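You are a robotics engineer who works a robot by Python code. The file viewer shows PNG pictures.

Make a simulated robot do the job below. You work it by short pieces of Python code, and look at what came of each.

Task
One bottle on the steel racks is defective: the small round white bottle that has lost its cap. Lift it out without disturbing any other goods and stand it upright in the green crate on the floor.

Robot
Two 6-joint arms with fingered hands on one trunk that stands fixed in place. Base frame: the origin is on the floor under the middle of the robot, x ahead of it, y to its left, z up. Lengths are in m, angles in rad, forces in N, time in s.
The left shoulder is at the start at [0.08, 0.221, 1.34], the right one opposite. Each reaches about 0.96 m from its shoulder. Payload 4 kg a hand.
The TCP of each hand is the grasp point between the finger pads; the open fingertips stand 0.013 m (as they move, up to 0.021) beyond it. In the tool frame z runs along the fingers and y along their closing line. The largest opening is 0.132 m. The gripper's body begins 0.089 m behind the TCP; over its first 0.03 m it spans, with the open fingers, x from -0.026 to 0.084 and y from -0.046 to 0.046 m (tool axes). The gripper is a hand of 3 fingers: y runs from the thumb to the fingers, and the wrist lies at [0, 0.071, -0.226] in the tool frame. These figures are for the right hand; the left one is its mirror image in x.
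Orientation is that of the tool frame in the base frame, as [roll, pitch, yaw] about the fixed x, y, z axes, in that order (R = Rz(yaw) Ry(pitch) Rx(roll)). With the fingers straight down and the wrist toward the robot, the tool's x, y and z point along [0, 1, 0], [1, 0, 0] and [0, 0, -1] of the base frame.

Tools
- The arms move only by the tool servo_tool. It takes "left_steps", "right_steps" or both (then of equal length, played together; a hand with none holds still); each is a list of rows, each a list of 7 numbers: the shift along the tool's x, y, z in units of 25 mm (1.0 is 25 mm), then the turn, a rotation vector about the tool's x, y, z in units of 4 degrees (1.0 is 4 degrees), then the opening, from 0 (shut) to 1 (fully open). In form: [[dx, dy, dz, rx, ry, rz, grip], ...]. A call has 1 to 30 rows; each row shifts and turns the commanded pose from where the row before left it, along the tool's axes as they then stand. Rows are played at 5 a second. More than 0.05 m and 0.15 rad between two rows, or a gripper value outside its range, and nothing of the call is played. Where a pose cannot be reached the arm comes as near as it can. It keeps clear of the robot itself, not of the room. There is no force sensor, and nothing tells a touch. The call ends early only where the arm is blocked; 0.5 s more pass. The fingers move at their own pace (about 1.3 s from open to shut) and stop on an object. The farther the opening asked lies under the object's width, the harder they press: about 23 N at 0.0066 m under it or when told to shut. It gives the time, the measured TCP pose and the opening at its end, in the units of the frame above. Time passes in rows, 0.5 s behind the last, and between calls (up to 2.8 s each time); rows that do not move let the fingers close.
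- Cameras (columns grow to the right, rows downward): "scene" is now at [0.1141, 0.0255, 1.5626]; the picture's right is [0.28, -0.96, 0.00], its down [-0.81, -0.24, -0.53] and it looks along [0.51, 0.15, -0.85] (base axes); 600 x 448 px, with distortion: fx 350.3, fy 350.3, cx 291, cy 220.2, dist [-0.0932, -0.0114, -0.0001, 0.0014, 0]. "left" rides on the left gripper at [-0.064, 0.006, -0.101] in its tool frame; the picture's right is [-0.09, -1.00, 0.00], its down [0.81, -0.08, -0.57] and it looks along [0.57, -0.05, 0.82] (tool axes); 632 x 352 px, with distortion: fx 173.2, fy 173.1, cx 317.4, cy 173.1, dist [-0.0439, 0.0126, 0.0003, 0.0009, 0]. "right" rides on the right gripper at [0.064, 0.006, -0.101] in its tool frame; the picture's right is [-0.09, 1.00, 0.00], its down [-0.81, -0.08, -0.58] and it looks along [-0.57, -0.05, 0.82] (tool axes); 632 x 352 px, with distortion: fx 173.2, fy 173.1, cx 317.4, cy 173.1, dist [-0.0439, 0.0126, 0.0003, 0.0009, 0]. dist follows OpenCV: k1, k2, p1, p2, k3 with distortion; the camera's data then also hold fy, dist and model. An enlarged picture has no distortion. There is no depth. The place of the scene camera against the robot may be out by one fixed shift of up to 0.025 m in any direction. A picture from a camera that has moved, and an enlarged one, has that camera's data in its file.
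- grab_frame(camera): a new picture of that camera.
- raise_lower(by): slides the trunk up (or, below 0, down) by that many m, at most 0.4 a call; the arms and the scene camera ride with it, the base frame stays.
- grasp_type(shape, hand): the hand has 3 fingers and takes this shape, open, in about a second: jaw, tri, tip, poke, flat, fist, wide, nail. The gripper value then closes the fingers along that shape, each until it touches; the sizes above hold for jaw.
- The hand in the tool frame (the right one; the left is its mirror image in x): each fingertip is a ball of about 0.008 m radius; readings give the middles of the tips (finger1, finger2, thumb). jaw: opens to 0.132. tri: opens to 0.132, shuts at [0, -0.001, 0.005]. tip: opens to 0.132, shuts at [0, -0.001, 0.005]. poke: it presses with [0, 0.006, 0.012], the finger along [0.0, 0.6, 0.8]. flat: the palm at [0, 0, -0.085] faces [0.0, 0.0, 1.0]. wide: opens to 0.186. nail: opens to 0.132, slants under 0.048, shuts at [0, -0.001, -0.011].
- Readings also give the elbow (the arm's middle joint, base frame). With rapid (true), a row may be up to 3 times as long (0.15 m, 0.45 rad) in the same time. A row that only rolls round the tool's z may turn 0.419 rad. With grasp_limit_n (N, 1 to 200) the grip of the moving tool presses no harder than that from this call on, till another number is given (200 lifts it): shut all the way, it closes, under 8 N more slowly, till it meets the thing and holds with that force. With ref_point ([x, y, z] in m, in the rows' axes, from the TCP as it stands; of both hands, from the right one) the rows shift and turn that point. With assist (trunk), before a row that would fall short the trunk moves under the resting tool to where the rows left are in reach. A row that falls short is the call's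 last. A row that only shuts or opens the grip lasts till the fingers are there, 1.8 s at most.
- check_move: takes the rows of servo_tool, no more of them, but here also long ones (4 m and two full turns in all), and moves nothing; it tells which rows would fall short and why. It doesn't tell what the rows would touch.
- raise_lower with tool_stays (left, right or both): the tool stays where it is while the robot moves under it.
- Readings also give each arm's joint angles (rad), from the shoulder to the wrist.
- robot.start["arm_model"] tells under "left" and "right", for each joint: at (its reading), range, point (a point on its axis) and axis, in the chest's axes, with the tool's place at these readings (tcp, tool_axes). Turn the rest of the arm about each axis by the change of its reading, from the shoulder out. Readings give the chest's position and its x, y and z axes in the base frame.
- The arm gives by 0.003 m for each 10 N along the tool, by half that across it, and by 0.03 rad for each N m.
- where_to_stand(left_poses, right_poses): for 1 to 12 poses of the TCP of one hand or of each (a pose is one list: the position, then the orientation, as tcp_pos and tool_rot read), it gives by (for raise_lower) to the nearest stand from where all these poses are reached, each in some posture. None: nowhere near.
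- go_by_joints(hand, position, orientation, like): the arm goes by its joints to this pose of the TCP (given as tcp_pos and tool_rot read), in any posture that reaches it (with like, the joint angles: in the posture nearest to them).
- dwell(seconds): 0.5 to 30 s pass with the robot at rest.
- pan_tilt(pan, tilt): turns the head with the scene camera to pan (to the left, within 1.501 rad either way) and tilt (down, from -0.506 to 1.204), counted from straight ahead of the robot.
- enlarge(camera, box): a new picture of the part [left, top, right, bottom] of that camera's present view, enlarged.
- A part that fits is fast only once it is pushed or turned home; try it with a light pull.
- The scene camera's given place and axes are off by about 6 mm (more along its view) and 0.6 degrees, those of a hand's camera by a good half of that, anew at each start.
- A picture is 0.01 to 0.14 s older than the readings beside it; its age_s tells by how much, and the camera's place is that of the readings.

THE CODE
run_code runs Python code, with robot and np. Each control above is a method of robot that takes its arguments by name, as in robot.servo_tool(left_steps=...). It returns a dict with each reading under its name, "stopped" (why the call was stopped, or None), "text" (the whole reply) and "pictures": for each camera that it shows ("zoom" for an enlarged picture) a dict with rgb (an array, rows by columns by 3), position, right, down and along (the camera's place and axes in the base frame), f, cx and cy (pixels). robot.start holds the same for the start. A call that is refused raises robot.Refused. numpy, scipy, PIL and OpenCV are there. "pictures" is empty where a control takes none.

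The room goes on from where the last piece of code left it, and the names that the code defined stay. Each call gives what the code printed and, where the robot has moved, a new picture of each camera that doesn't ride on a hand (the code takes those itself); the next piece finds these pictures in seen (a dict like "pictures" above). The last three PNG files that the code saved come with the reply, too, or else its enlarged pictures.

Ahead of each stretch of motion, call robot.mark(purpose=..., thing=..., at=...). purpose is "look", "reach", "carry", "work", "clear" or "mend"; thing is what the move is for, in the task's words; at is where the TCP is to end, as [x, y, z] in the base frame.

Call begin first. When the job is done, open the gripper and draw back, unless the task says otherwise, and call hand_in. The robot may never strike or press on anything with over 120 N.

Request:
begin()

```text
The code runs in /workdir/runs/start0.
time: 0.0
left_tcp_pos: [0.3316, 0.3622, 0.607]
left_tool_rot: [-3.14, 0.0, 1.57]
left_opening: 0.1319
left_shape: jaw
left_fingertips: [[-0.0119, 0.0739, 0.0055], [0.0125, 0.0745, 0.005], [-0.0009, -0.0753, 0.004]]
left_joint angles: [0.412, -0.014, 0.0, 1.3, -0.278, -1.93, -0.422]
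left_elbow: [0.108, 0.2339, 0.9641]
right_tcp_pos: [0.3389, 0.024, 0.6612]
right_tool_rot: [-3.139, -0.001, 1.571]
right_opening: 0.1318
right_shape: jaw
right_fingertips: [[0.0115, 0.0741, 0.0048], [-0.0118, 0.0735, 0.0049], [-0.0007, -0.0746, 0.0035]]
right_joint angles: [-0.639, 0.101, 0.0, 1.339, 0.433, -1.995, 0.705]
right_elbow: [0.1417, -0.1747, 0.9701]
trunk travel left (down, up): [-0.593, 0.247]
chest position: [0.002, 0.0004, 1.3404]
chest axes: [[1.0, 0.0004, -0.0016], [-0.0004, 1.0, -0.0008], [0.0016, 0.0008, 1.0]]
head pan, tilt: [0.288, 1.012]
at 0 s; pictures: scene
```

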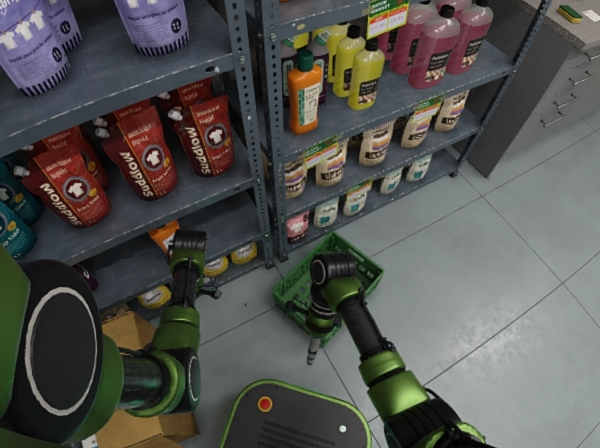

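```python
import json, os
from PIL import Image
print({k:(v if k not in('pictures','arm_model') else '...') for k,v in robot.start.items()})
print(robot.start['arm_model'])
p=robot.start['pictures']['scene']
print({k:v for k,v in p.items() if k!='rgb'})
def save(p,name,scale=1):
    im=Image.fromarray(np.asarray(p['rgb']).astype(np.uint8))
    if scale!=1: im=im.resize((int(im.width*scale),int(im.height*scale)),Image.LANCZOS)
    im.save(name)
r=robot.grab_frame(camera='left'); pl=r['pictures']['left']; save(pl,'l.png',2)
r=robot.grab_frame(camera='right'); pr=r['pictures']['right']; save(pr,'r.png',2)
save(p,'s.png',2)
```

```text
{'stopped': None, 'text': 'time: 0.0\nleft_tcp_pos: [0.3316, 0.3622, 0.607]\nleft_tool_rot: [-3.14, 0.0, 1.57]\nleft_opening: 0.1319\nleft_shape: jaw\nleft_fingertips: [[-0.0119, 0.0739, 0.0055], [0.0125, 0.0745, 0.005], [-0.0009, -0.0753, 0.004]]\nleft_joint angles: [0.412, -0.014, 0.0, 1.3, -0.278, -1.93, -0.422]\nleft_elbow: [0.108, 0.2339, 0.9641]\nright_tcp_pos: [0.3389, 0.024, 0.6612]\nright_tool_rot: [-3.139, -0.001, 1.571]\nright_opening: 0.1318\nright_shape: jaw\nright_fingertips: [[0.0115, 0.0741, 0.0048], [-0.0118, 0.0735, 0.0049], [-0.0007, -0.0746, 0.0035]]\nright_joint angles: [-0.639, 0.101, 0.0, 1.339, 0.433, -1.995, 0.705]\nright_elbow: [0.1417, -0.1747, 0.9701]\ntrunk travel left (down, up): [-0.593, 0.247]\nchest position: [0.002, 0.0004, 1.3404]\nchest axes: [[1.0, 0.0004, -0.0016], [-0.0004, 1.0, -0.0008], [0.0016, 0.0008, 1.0]]\nhead pan, tilt: [0.288, 1.012]', 'time': 0.0, 'left_tcp_pos': [0.3316, 0.3622, 0.607], 'left_tool_rot': [-3.14, 0.0, 1.57], 'left_opening': 0.1319, 'left_shape': 'jaw', 'left_fingertips': [[-0.0119, 0.0739, 0.0055], [0.0125, 0.0745, 0.005], [-0.0009, -0.0753, 0.004]], 'left_joint angles': [0.412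, -0.014, 0.0, 1.3, -0.278, -1.93, -0.422], 'left_elbow': [0.108, 0.2339, 0.9641], 'right_tcp_pos': [0.3389, 0.024, 0.6612], 'right_tool_rot': [-3.139, -0.001, 1.571], 'right_opening': 0.1318, 'right_shape': 'jaw', 'right_fingertips': [[0.0115, 0.0741, 0.0048], [-0.0118, 0.0735, 0.0049], [-0.0007, -0.0746, 0.0035]], 'right_joint angles': [-0.639, 0.101, 0.0, 1.339, 0.433, -1.995, 0.705], 'right_elbow': [0.1417, -0.1747, 0.9701], 'trunk travel left (down, up)': [-0.593, 0.247], 'chest position': [0.002, 0.0004, 1.3404], 'chest axes': [[1.0, 0.0004, -0.0016], [-0.0004, 1.0, -0.0008], [0.0016, 0.0008, 1.0]], 'head pan, tilt': [0.288, 1.012], 'pictures': '...', 'arm_model': '...'}
{'left': {'at': [0.4119, -0.01326, 0.0, 1.30114, -0.27803, -1.92964, -0.42254], 'range': [[-1.8675, 1.8675], [-1.15192, 2.16421], [0.0, 0.0], [0.03491, 2.56563], [-2.86234, 2.86234], [-2.00713, 2.00713], [-3.00197, 3.00197]], 'point': [[0.0777, 0.2197, 0.104], [0.0779, 0.2198, 0.0004], [0.0767, 0.2193, -0.1121], [0.1087, 0.2333, -0.375], [0.1954, 0.2712, -0.4418], [0.4001, 0.3606, -0.5063], [0.3552, 0.3606, -0.5601]], 'axis': [[-0.0016, -0.0008, 1.0], [0.4004, -0.9164, -0.0001], [0.0, 0.0, 0.0], [0.4004, -0.9164, -0.0001], [-0.8803, -0.3847, 0.2775], [0.3152, -0.9116, -0.2638], [0.6411, -0.0005, 0.7675]], 'slides': [False, False, False, False, False, False, False], 'tcp': [0.3299, 0.3608, -0.7321], 'tool_axes': [[-0.0004, 1.0, 0.001], [1.0, 0.0004, 0.0022], [0.0022, 0.001, -1.0]]}, 'right': {'at': [-0.63897, 0.10088, 0.0, 1.33919, 0.43337, -1.99474, 0.70529], 'range': [[-1.8675, 1.8675], [-1.15192, 2.16421], [0.0, 0.0], [0.03491, 2.56563], [-2.86234, 2.86234], [-2.00713, 2.00713], [-3.00197, 3.00197]], 'point': [[0.0777, -0.222, 0.1037], [0.0779, -0.2219, 0.0001], [0.0871, -0.215, -0.1118], [0.1391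, -0.1766, -0.369], [0.2223, -0.1148, -0.4208], [0.4074, 0.0227, -0.4507], [0.3625, 0.0228, -0.5044]], 'axis': [[0.0016, 0.0008, -1.0], [0.5963, -0.8028, 0.0003], [0.0, 0.0, 0.0], [0.5963, -0.8028, 0.0003], [0.7961, 0.5913, -0.1287], [0.4979, -0.7609, -0.4161], [-0.641, 0.0003, -0.7675]], 'slides': [False, False, False, False, False, False, False], 'tcp': [0.3372, 0.0229, -0.6765], 'tool_axes': [[-0.0005, 1.0, 0.0008], [1.0, 0.0005, 0.0023], [0.0023, 0.0008, -1.0]]}}
{'position': array([0.1141, 0.0255, 1.5626]), 'right': array([ 2.843e-01, -9.587e-01,  3.000e-04]), 'down': array([-0.8143, -0.2416, -0.5277]), 'along': array([ 0.506 ,  0.1498, -0.8494]), 'f': 350.3, 'cx': 291.0, 'cy': 220.2, 'fy': 350.3, 'dist': array([-0.0932, -0.0114, -0.0001,  0.0014,  0.    ]), 'model': 'radial', 'age_s': 0.019}
at 0 s; pictures: l.png, r.png, s.png
```

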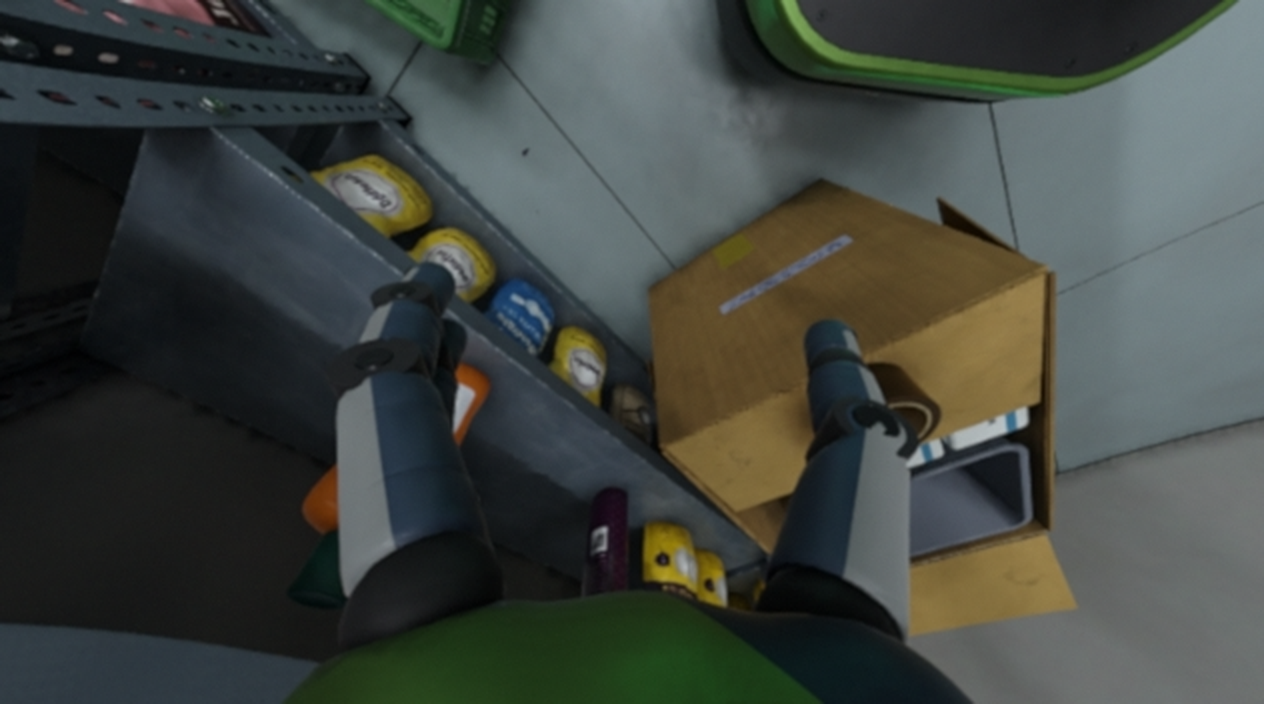

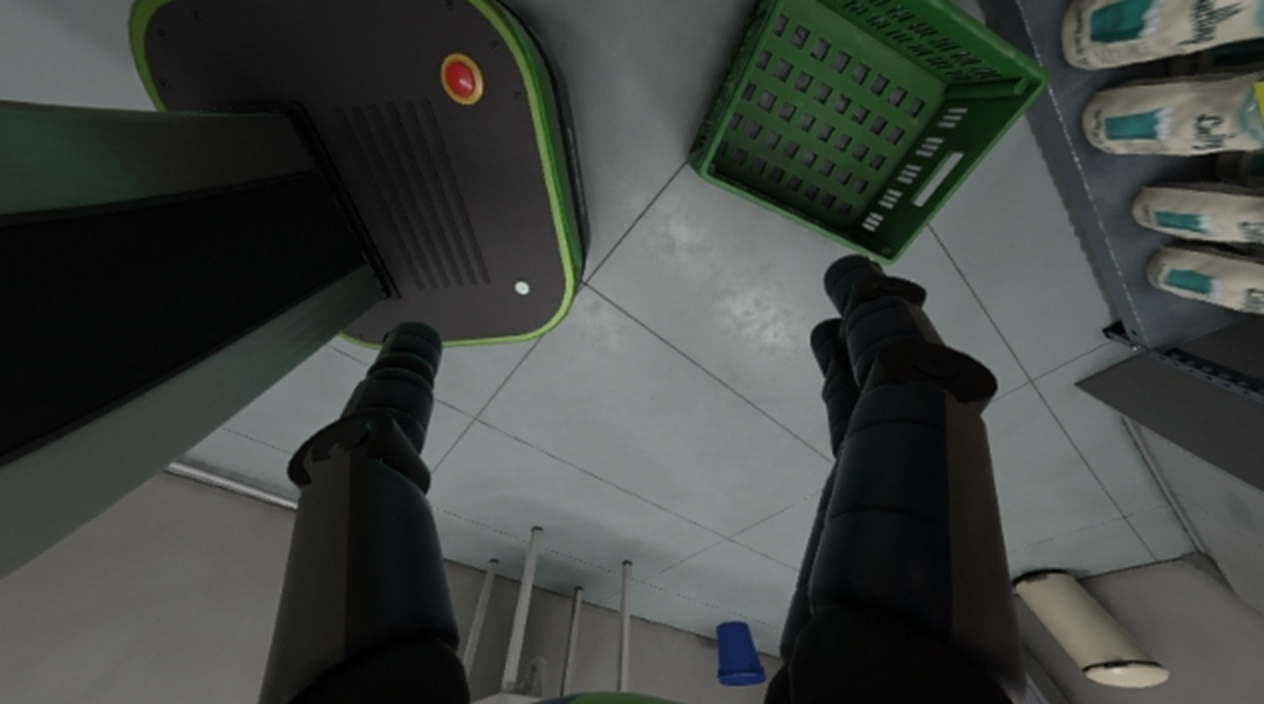

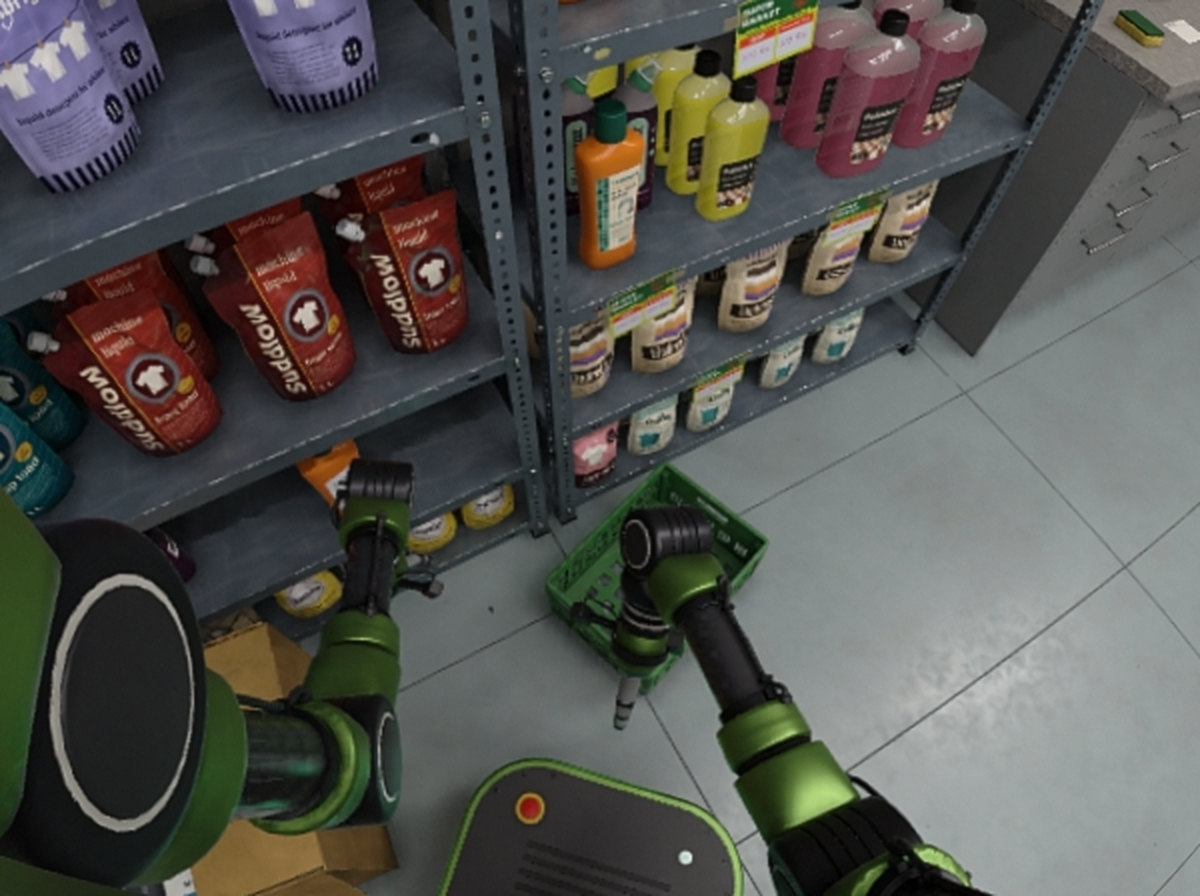

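```python
S0=p
robot.mark(purpose="look", thing="small round white bottle without cap", at=[0.3389,0.024,0.6612])
r=robot.pan_tilt(pan=0.45,tilt=0.35)
print(r['text'])
S1=robot.grab_frame(camera='scene')['pictures']['scene']
save(S1,'s.png',2)
```

```text
time: 1.4
left_tcp_pos: [0.3312, 0.3624, 0.6072]
left_tool_rot: [-3.14, 0.002, 1.572]
left_opening: 0.1319
left_shape: jaw
left_fingertips: [[-0.0119, 0.0739, 0.0055], [0.0125, 0.0745, 0.005], [-0.0009, -0.0753, 0.004]]
left_joint angles: [0.414, -0.014, 0.0, 1.302, -0.279, -1.93, -0.424]
left_elbow: [0.108, 0.2339, 0.9641]
right_tcp_pos: [0.3388, 0.0235, 0.6612]
right_tool_rot: [-3.139, 0.001, 1.573]
right_opening: 0.1318
right_shape: jaw
right_fingertips: [[0.0115, 0.0741, 0.0048], [-0.0118, 0.0735, 0.0049], [-0.0007, -0.0746, 0.0035]]
right_joint angles: [-0.639, 0.101, 0.0, 1.339, 0.433, -1.997, 0.705]
right_elbow: [0.1417, -0.1747, 0.9701]
trunk travel left (down, up): [-0.593, 0.247]
chest position: [0.0021, 0.0005, 1.3404]
chest axes: [[1.0, 0.0, -0.0016], [0.0, 1.0, -0.0008], [0.0016, 0.0008, 1.0]]
head pan, tilt: [0.452, 0.349]
at 1 s; pictures: scene, s.png
```

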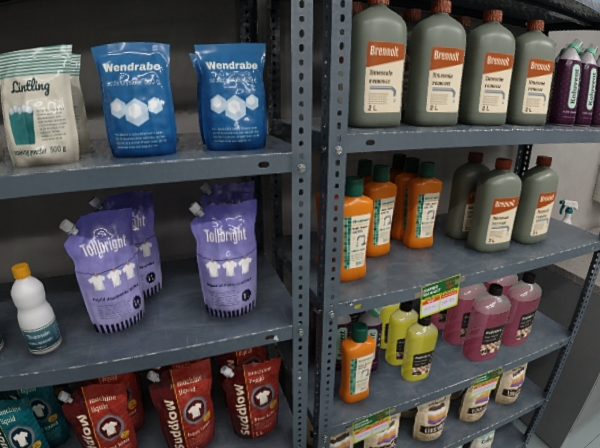

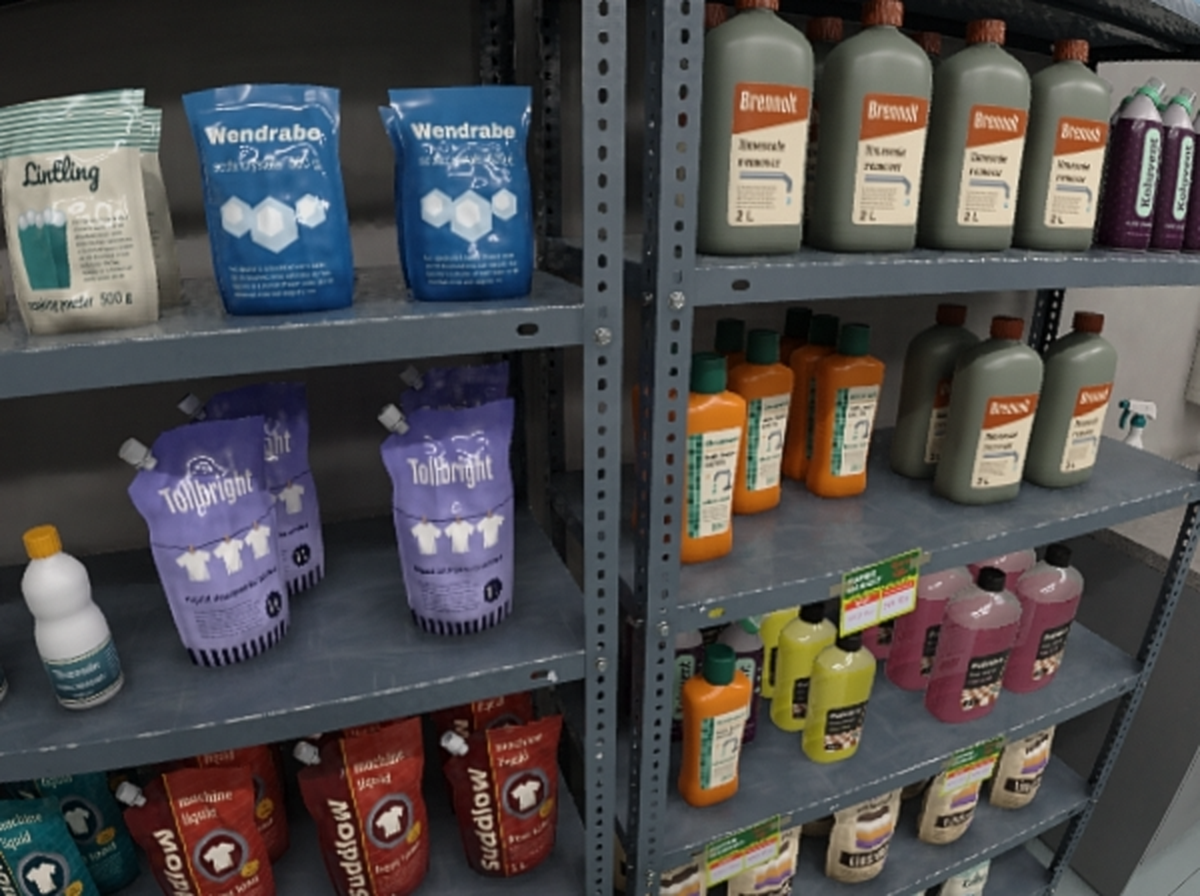

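```python
r=robot.pan_tilt(pan=1.1,tilt=0.5)
S2=robot.grab_frame(camera='scene')['pictures']['scene']
print({k:v for k,v in S2.items() if k!='rgb'})
save(S2,'s.png',2)
```

```text
{'position': array([0.0863, 0.1065, 1.6161]), 'right': array([ 0.8906, -0.4547, -0.0011]), 'down': array([-0.2188, -0.4265, -0.8776]), 'along': array([ 0.3986,  0.7819, -0.4794]), 'f': 350.3, 'cx': 291.0, 'cy': 220.2, 'fy': 350.3, 'dist': array([-0.0932, -0.0114, -0.0001,  0.0014,  0.    ]), 'model': 'radial', 'age_s': 0.03}
at 3 s; pictures: scene, s.png
```

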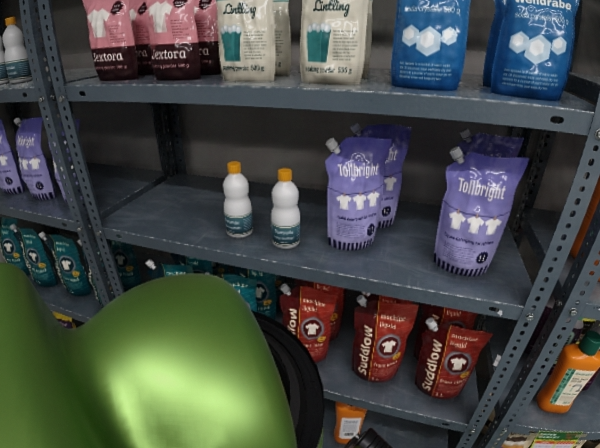

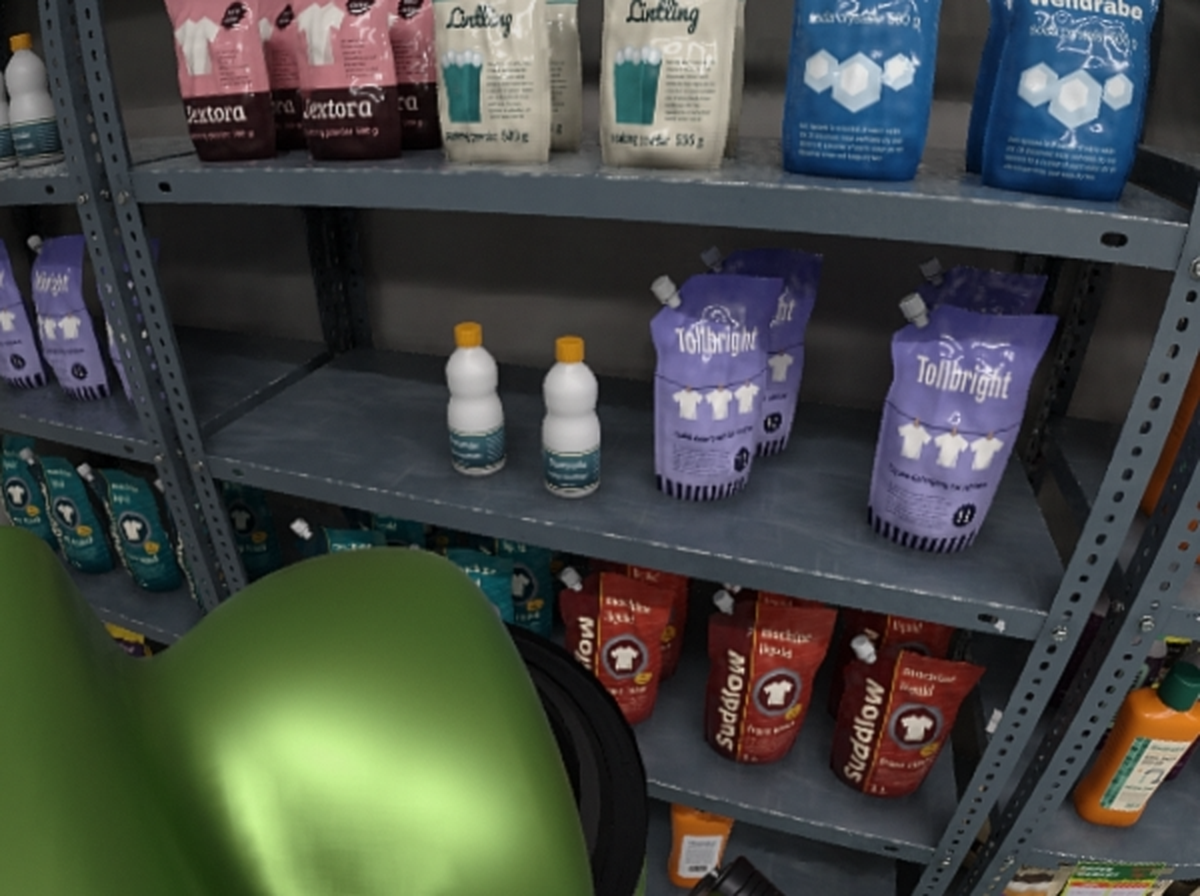

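```python
r=robot.pan_tilt(pan=1.5,tilt=0.2)
S3=robot.grab_frame(camera='scene')['pictures']['scene']
print({k:v for k,v in S3.items() if k!='rgb'})
save(S3,'s.png',2)
```

```text
{'position': array([0.0416, 0.1245, 1.6522]), 'right': array([ 0.9973, -0.0729, -0.0015]), 'down': array([-0.0162, -0.2011, -0.9794]), 'along': array([ 0.0711,  0.9769, -0.2018]), 'f': 350.3, 'cx': 291.0, 'cy': 220.2, 'fy': 350.3, 'dist': array([-0.0932, -0.0114, -0.0001,  0.0014,  0.    ]), 'model': 'radial', 'age_s': 0.037}
at 4 s; pictures: scene, s.png
```

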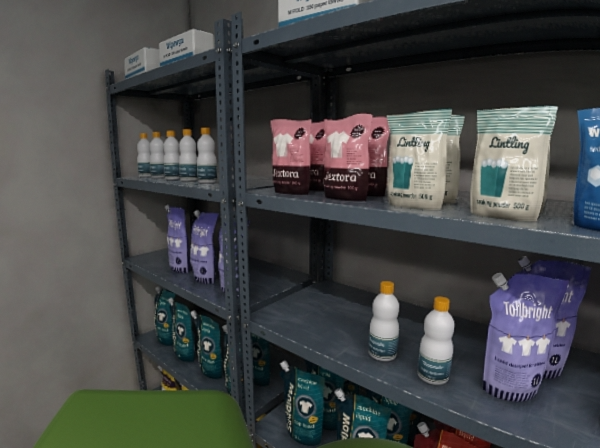

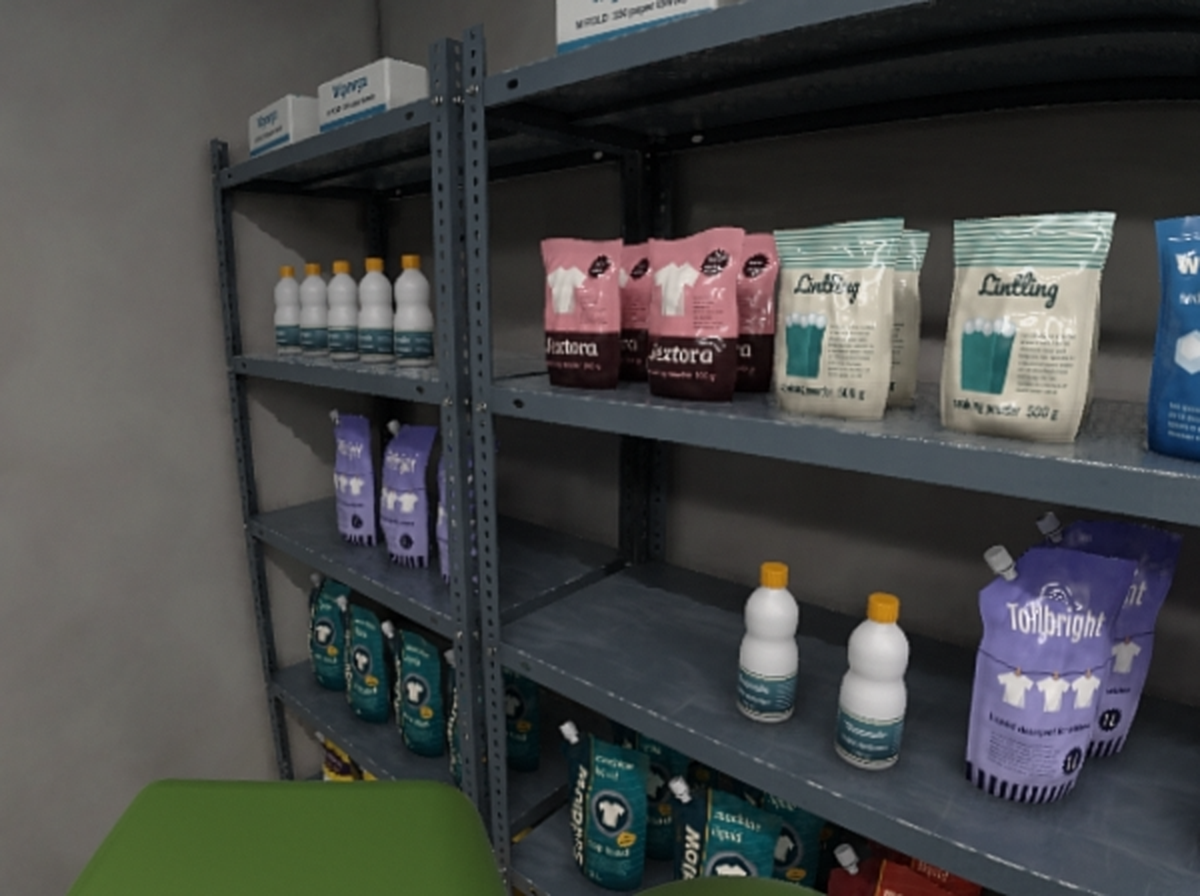

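```python
z=robot.enlarge(camera='scene',box=[340,260,500,400])['pictures']['zoom']; save(z,'z1.png'); Z3a=z
z=robot.enlarge(camera='scene',box=[110,100,250,205])['pictures']['zoom']; save(z,'z2.png')
z=robot.enlarge(camera='scene',box=[230,310,430,448])['pictures']['zoom']; save(z,'z3.png')
print(z['rgb'].shape,{k:v for k,v in z.items() if k!='rgb'})
```

```text
(447, 600, 3) {'position': array([0.0416, 0.1245, 1.6522]), 'right': array([ 0.9973, -0.0729, -0.0015]), 'down': array([-0.0162, -0.2011, -0.9794]), 'along': array([ 0.0711,  0.9769, -0.2018]), 'f': 986.8, 'cx': 181.6, 'cy': -247.5, 'age_s': 0.037}
at 4 s; pictures: z1.png, z2.png, z3.png
```

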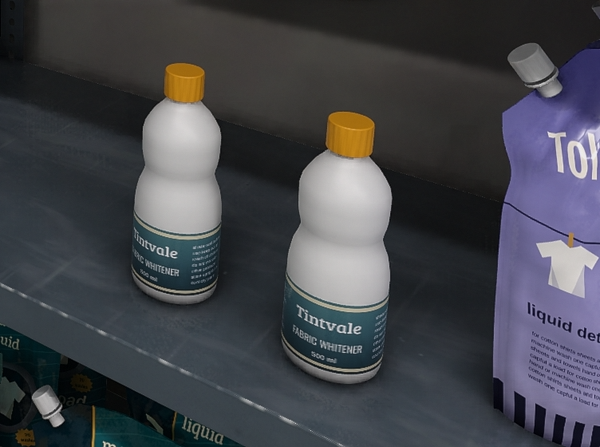

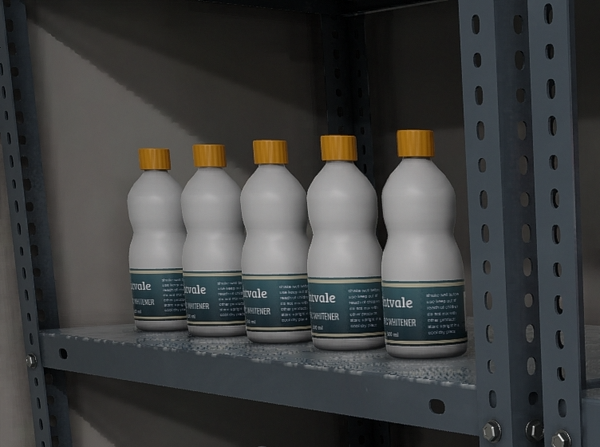

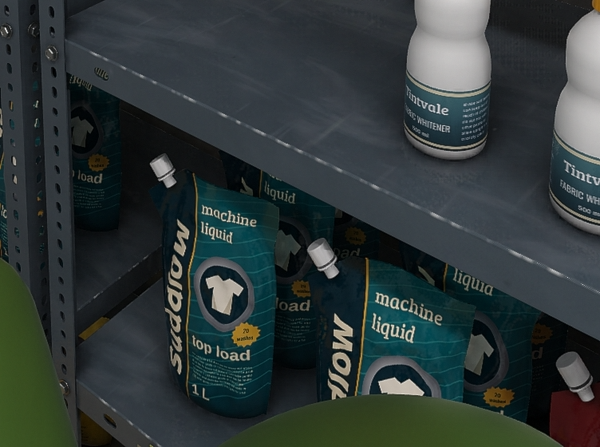

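```python
import cv2
def ray(p,u,v):
    f=p['f']; fy=p.get('fy',f)
    if 'dist' in p and p['dist'] is not None:
        K=np.array([[f,0,p['cx']],[0,fy,p['cy']],[0,0,1.]])
        x,y=cv2.undistortPointsIter(np.array([[[u,v]]],float),K,np.array(p['dist'],float),None,None,(cv2.TERM_CRITERIA_COUNT|cv2.TERM_CRITERIA_EPS,100,1e-9))[0,0]
    else:
        x,y=(u-p['cx'])/f,(v-p['cy'])/fy
    d=x*np.array(p['right'])+y*np.array(p['down'])+np.array(p['along'])
    return np.array(p['position'],float),d/np.linalg.norm(d)
def onz(p,u,v,z):
    o,d=ray(p,u,v); return o+d*(z-o[2])/d[2]
def tri(*obs):
    A=np.zeros((3,3));b=np.zeros(3);R=[]
    for (p,u,v) in obs:
        o,d=ray(p,u,v);M=np.eye(3)-np.outer(d,d);A+=M;b+=M@o;R.append((o,M))
    X=np.linalg.solve(A,b)
    return X,[float(np.linalg.norm(M@(X-o))) for o,M in R]
def proj(p,X):
    X=np.atleast_2d(np.array(X,float))-np.array(p['position'])
    c=np.stack([X@p['right'],X@p['down'],X@p['along']],1)
    f=p['f']; fy=p.get('fy',f)
    K=np.array([[f,0,p['cx']],[0,fy,p['cy']],[0,0,1.]])
    d=np.array(p['dist'],float) if 'dist' in p else np.zeros(5)
    return cv2.projectPoints(c,np.zeros(3),np.zeros(3),K,d)[0][:,0]
np.set_printoptions(precision=4,suppress=True)
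print('post feet',onz(S0,270,266,0),onz(S0,283,259,0),onz(S0,454,174,0))
z=robot.enlarge(camera='left',box=[0,100,316,352])['pictures']['zoom']; save(z,'z1.png',1.5)
z=robot.enlarge(camera='left',box=[220,130,440,320])['pictures']['zoom']; save(z,'z2.png',1.5)
```

```text
post feet [0.7643 0.3245 0.    ] [0.8183 0.275  0.    ] [ 1.6222 -0.5237  0.    ]
at 4 s; pictures: z1.png, z2.png
```

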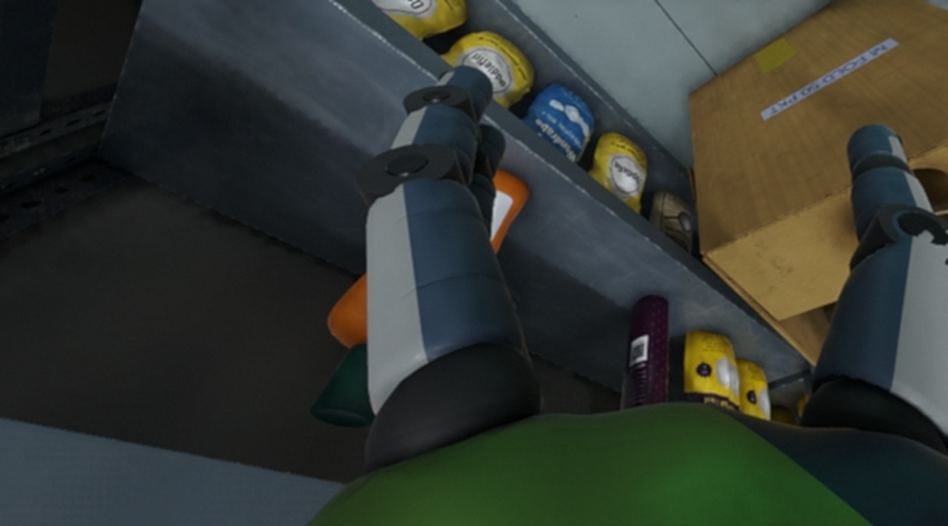

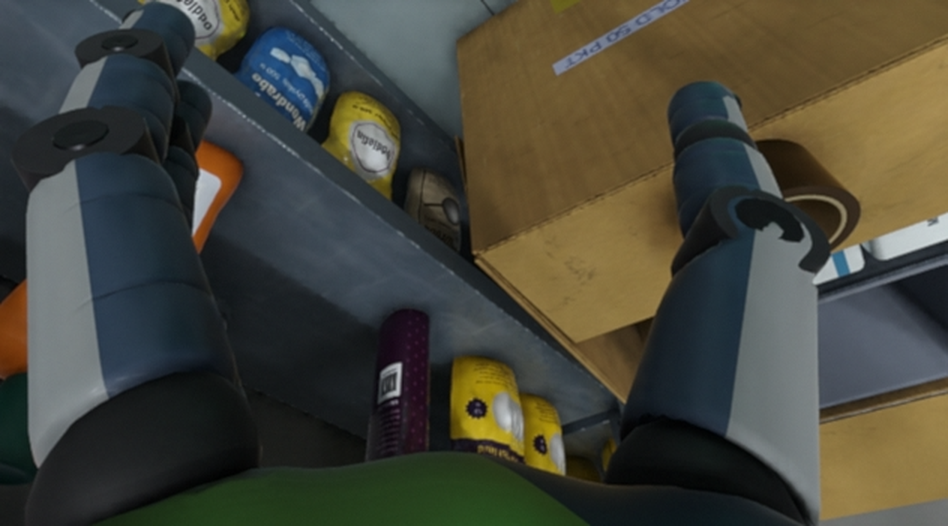

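```python
r=robot.pan_tilt(pan=0.0,tilt=0.45)
S4=robot.grab_frame(camera='scene')['pictures']['scene']
save(S4,'s.png',2)
```

```text
at 6 s; pictures: scene, s.png
```

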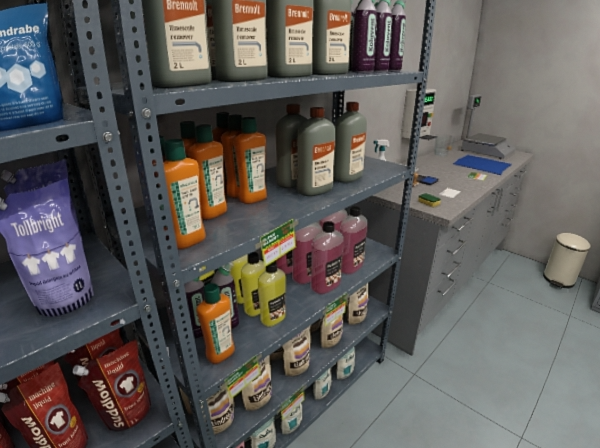

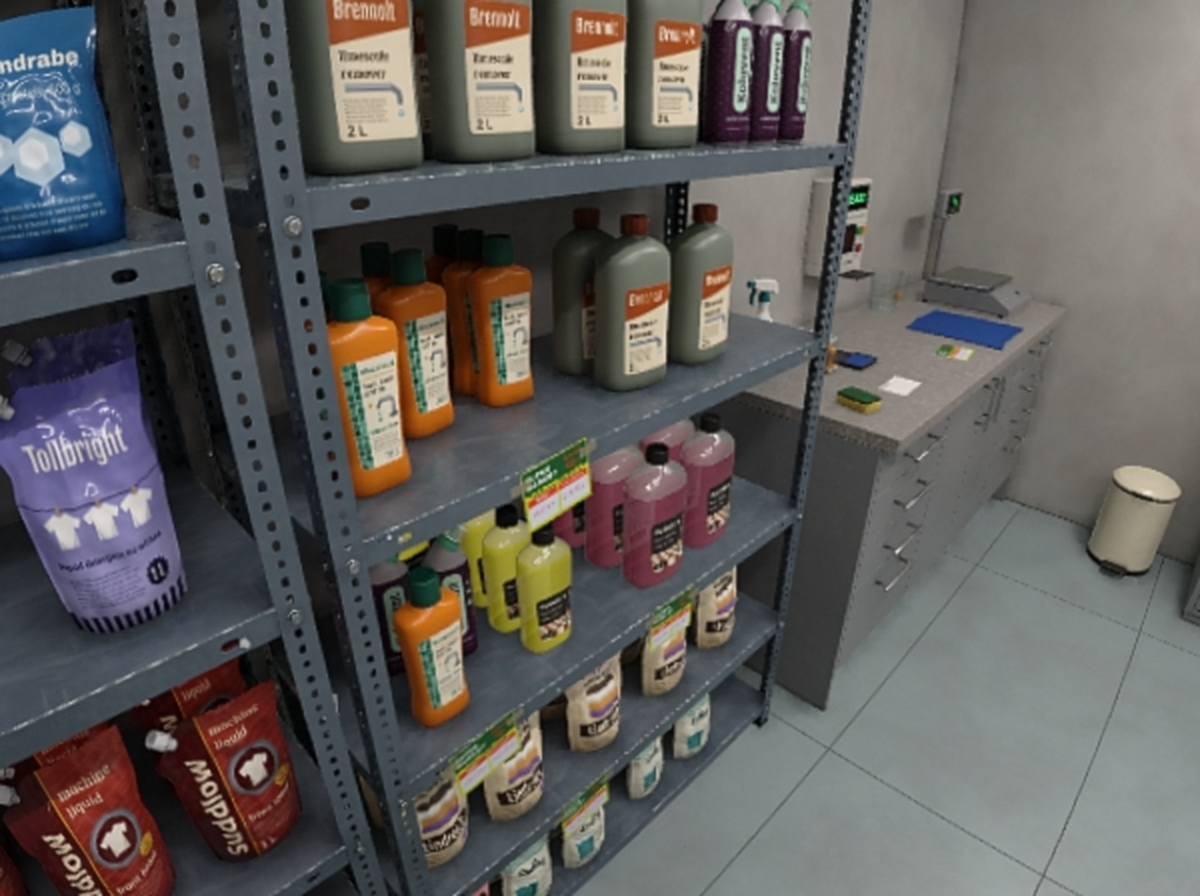

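```python
z=robot.enlarge(camera='scene',box=[160,200,400,380])['pictures']['zoom']; save(z,'z1.png',1.5)
r=robot.pan_tilt(pan=0.75,tilt=0.85)
S5=robot.grab_frame(camera='scene')['pictures']['scene']
save(S5,'s.png',2)
```

```text
at 8 s; pictures: scene, z1.png, s.png
```

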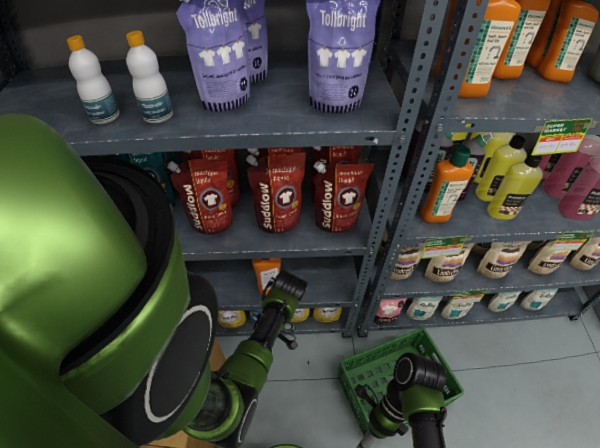

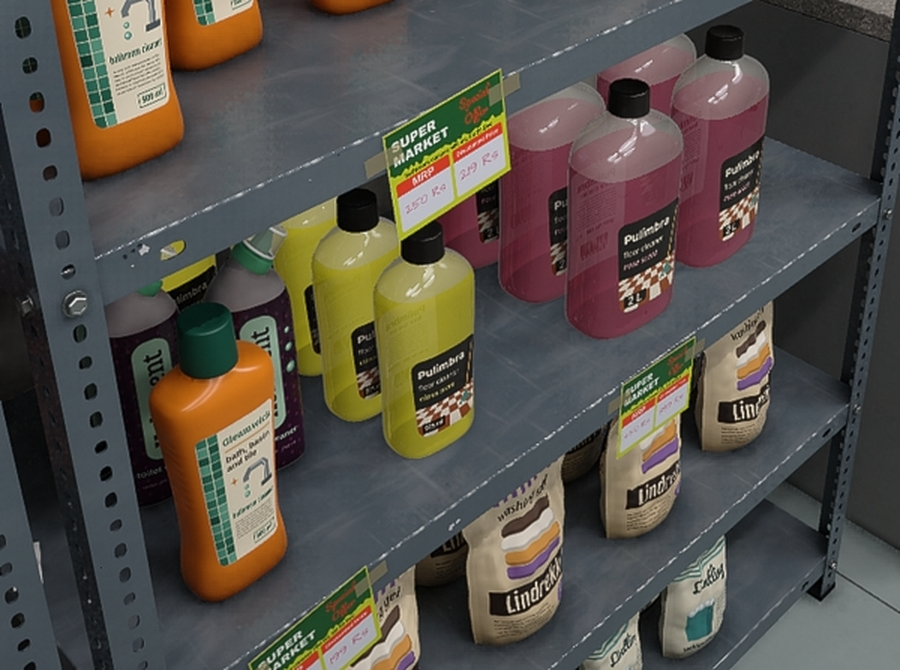

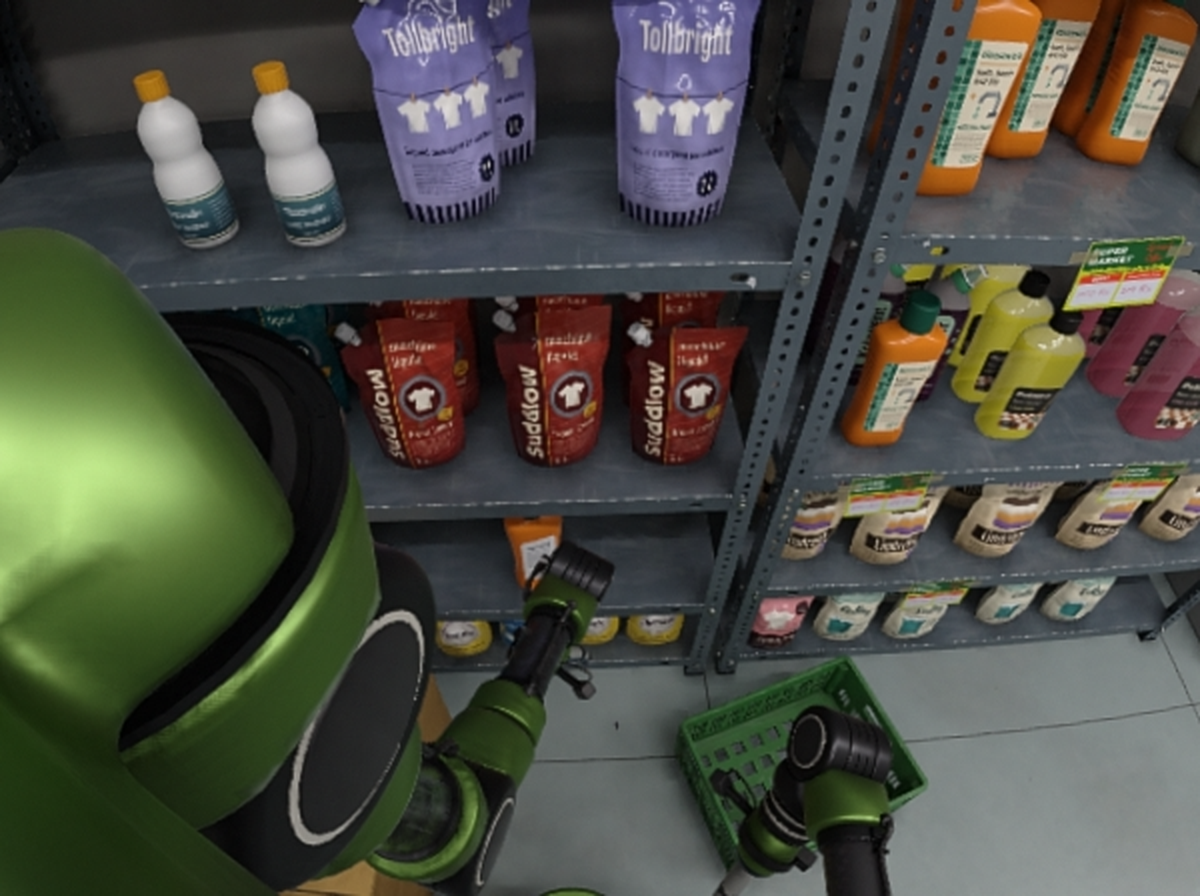

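```python
print({k:v for k,v in S5.items() if k!='rgb'})
print('feet',onz(S5,347,336,0),onz(S5,363,336,0),onz(S5,574,319,0))
print('crate rim',[onz(S5,u/2,v/2,0.17) for u,v in [(680,722),(848,656),(928,786)]])
z=robot.enlarge(camera='scene',box=[200,230,400,350])['pictures']['zoom']; save(z,'z1.png',2); Z5a=z
z=robot.enlarge(camera='scene',box=[320,310,490,448])['pictures']['zoom']; save(z,'z2.png',2); Z5b=z
```

```text
{'position': array([0.1049, 0.0684, 1.5778]), 'right': array([ 0.6802, -0.7331, -0.0005]), 'down': array([-0.5507, -0.5105, -0.6604]), 'along': array([ 0.4839,  0.4495, -0.7509]), 'f': 350.3, 'cx': 291.0, 'cy': 220.2, 'fy': 350.3, 'dist': array([-0.0932, -0.0114, -0.0001,  0.0014,  0.    ]), 'model': 'radial', 'age_s': 0.014}
feet [0.7696 0.3281 0.    ] [0.8202 0.2722 0.    ] [ 1.616  -0.5211  0.    ]
crate rim [array([0.5946, 0.2565, 0.17  ]), array([0.9482, 0.0744, 0.17  ]), array([ 0.8135, -0.1859,  0.17  ])]
at 8 s; pictures: z1.png, z2.png
```

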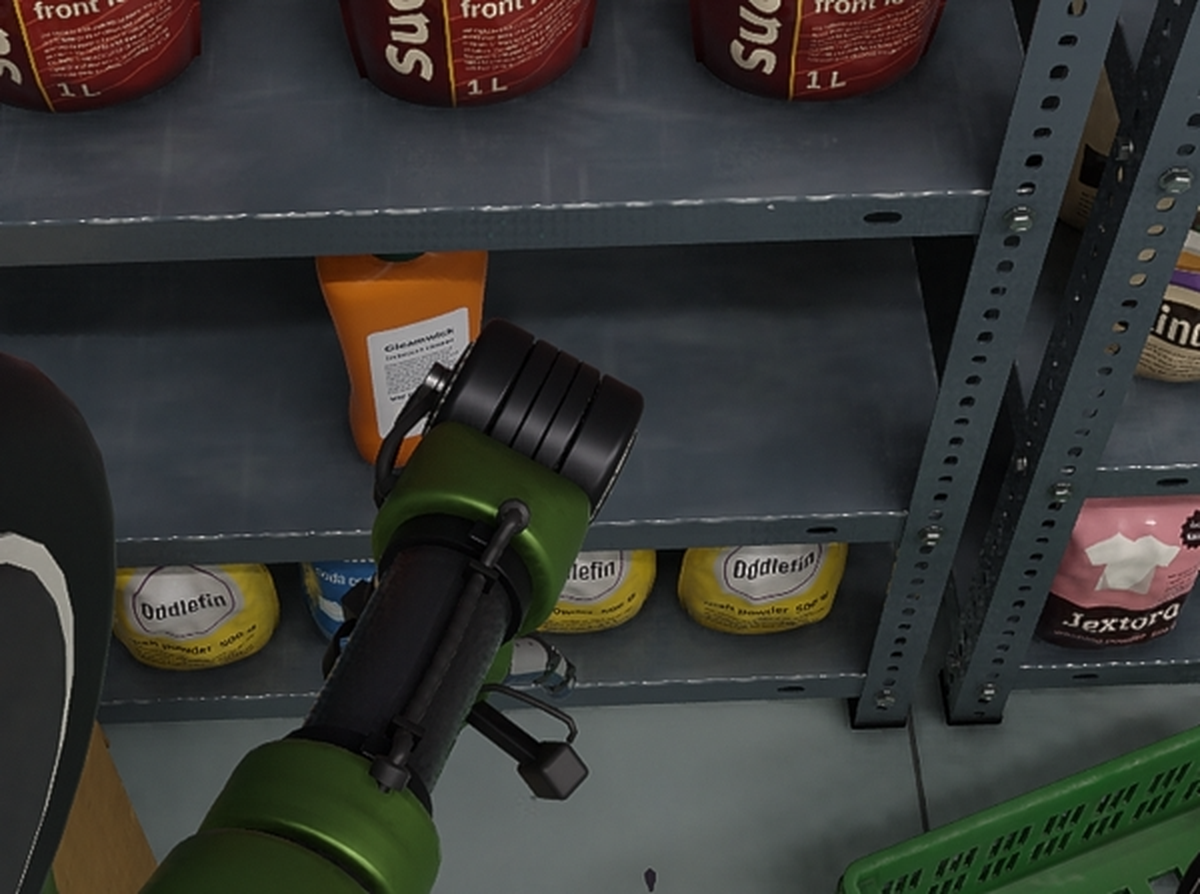

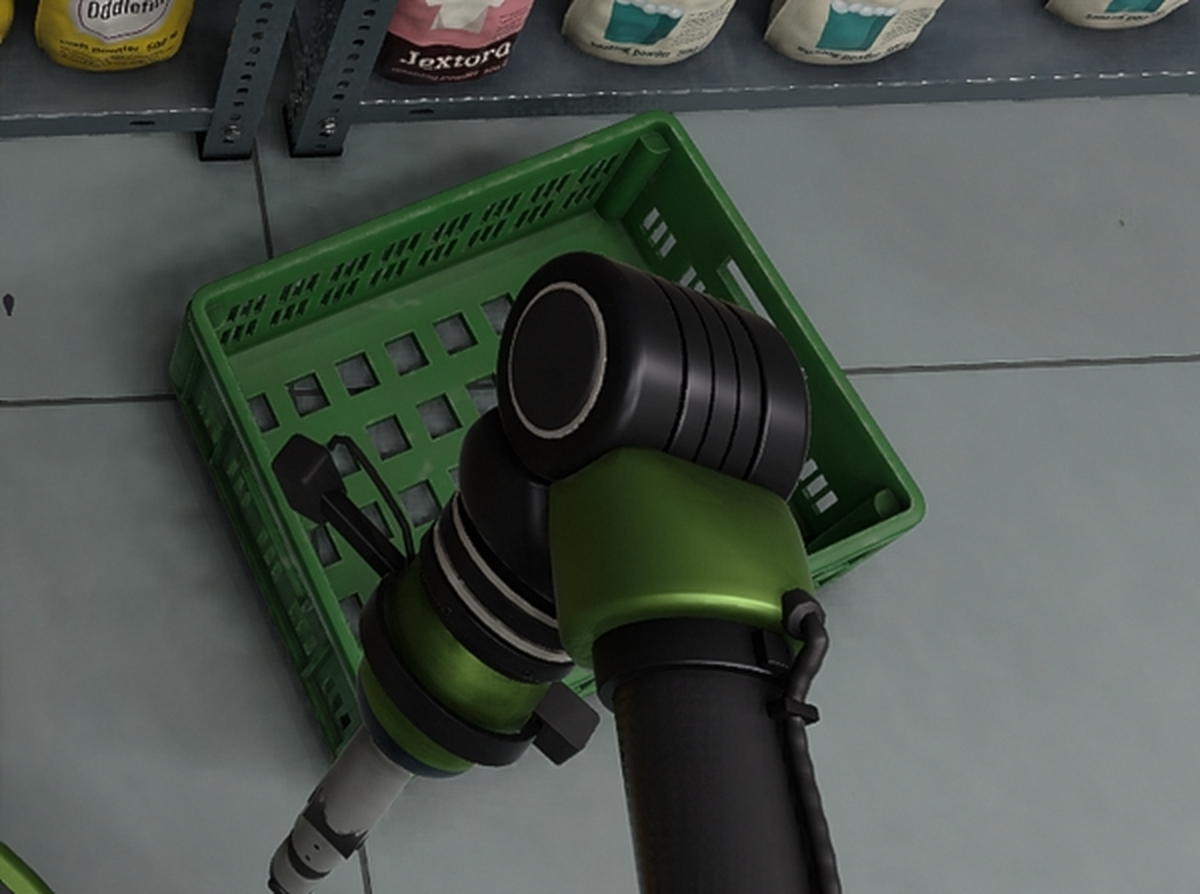

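```python
O=onz(Z5a,905/2,728/2,0); print(O)
U=np.array([1.616,-0.5211,0])-np.array([0.8202,0.2722,0]);U/=np.linalg.norm(U);N=np.array([-U[1],U[0],0]);print(U,N)
def rk(X): 
    X=np.array(X)-O; return np.array([X@U,X@N,X[2]])
def onfront(p,u,v,dn=0):
    o,d=ray(p,u,v); t=((O+dn*N-o)@N)/(d@N); return o+t*d
for nm,(u,v) in dict(s0=(700,682),s0b=(700,703),s1=(700,520),s1b=(700,547),s1l=(150,540),s2=(700,200),s2b=(700,247),s2l=(50,222)).items():
    print(nm,rk(onfront(Z5a,u/2,v/2,0.005)))
for nm,(u,v) in dict(s3=(600,268),s3l=(200,281),s3b=(600,295)).items():
    print(nm,rk(onfront(S5,u/2,v/2,0.005)))
print('orange base',rk(onz(Z5a,400/2,465/2,0.41)), onz(Z5a,400/2,465/2,0.41))
print('left cam',rk(pl['position']))
for nm,(u,v) in dict(orange=(478,372),purple=(610,490),yel=(670,525),backedge=(200,400),backedge2=(540,570),front=(300,190),front2=(700,490),backc=(85,345)).items():
    print(nm,rk(onz(pl,u/2,v/2,0.41)))
for nm,(u,v) in dict(a=(650,290),b=(820,180),c=(1050,270),d=(665,447),e=(1050,530)).items():
    print(nm,onz(pl,u/2,v/2,0),onz(pl,u/2,v/2,0.3))
```

```text
[0.776  0.3073 0.    ]
[ 0.7082 -0.706   0.    ] [0.706  0.7082 0.    ]
s0 [-0.1662  0.005   0.0893]
s0b [-0.164   0.005   0.0508]
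s1 [-0.1804  0.005   0.3441]
s1b [-0.1783  0.005   0.3061]
s1l [-0.542   0.005   0.3437]
s2 [-0.2002  0.005   0.6986]
s2b [-0.1978  0.005   0.6555]
s2l [-0.5432  0.005   0.6974]
s3 [-0.2618  0.005   1.1271]
s3l [-0.7098  0.005   1.1297]
s3b [-0.2611  0.005   1.0904]
orange base [-0.3747  0.0164  0.41  ] [0.5222 0.5834 0.41  ]
left cam [-0.3039 -0.3175  0.7062]
orange [-0.3797 -0.0278  0.41  ]
purple [-0.6426  0.0115  0.41  ]
yel [-0.7829  0.0036  0.41  ]
backedge [-0.1848  0.2778  0.41  ]
backedge2 [-0.7621  0.3076  0.41  ]
front [-0.1695 -0.074   0.41  ]
front2 [-0.7288 -0.0916  0.41  ]
backc [-0.0853  0.2685  0.41  ]
a [0.27  0.635 0.   ] [0.2983 0.4914 0.3   ]
b [-0.0228  0.3758  0.    ] [0.1299 0.3424 0.3   ]
c [-0.6113  0.4977  0.    ] [-0.2086  0.4125  0.3   ]
d [0.1583 1.169  0.    ] [0.234  0.7986 0.3   ]
e [-1.5423  1.5717  0.    ] [-0.7442  1.0302  0.3   ]
at 8 s; pictures: none, as the robot has not moved
```

```python
def W(u,n,z): return O+u*U+n*N+np.array([0,0,z])
for nm,(u,v) in dict(orange=(478,372),purple=(610,490),yel=(670,525),backedge=(200,400),backedge2=(540,570),front=(300,190),front2=(700,490),backc=(85,345)).items():
    print(nm,rk(onz(pl,u/2,v/2,0.345)))
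print('orange base',rk(onz(Z5a,400/2,465/2,0.345)))
im=cv2.resize(pl['rgb'],None,fx=2,fy=2,interpolation=cv2.INTER_CUBIC)
for u in np.arange(-0.9,-0.05,0.1):
    for n in (0,0.1,0.2,0.3):
        a=proj(pl,[W(u,n,0.345)])[0]*2
        cv2.circle(im,(int(a[0]),int(a[1])),3,(255,0,0),-1)
        cv2.putText(im,f'{u:.1f},{n:.1f}',(int(a[0]),int(a[1])),0,0.35,(255,255,0),1)
Image.fromarray(im).save('z1.png')
z=robot.enlarge(camera='left',box=[130,160,290,310])['pictures']['zoom']
Image.fromarray((255*(z['rgb']/255.)**0.6).astype(np.uint8)).resize((1264,704)).save('z2.png')
```

```text
orange [-0.3963  0.0358  0.345 ]
purple [-0.7169  0.0837  0.345 ]
yel [-0.888  0.074  0.345]
backedge [-0.1586  0.4084  0.345 ]
backedge2 [-0.8626  0.4447  0.345 ]
front [-0.1401 -0.0205  0.345 ]
front2 [-0.822  -0.0421  0.345 ]
backc [-0.0373  0.3971  0.345 ]
orange base [-0.3785  0.0531  0.345 ]
at 8 s; pictures: z1.png, z2.png
```

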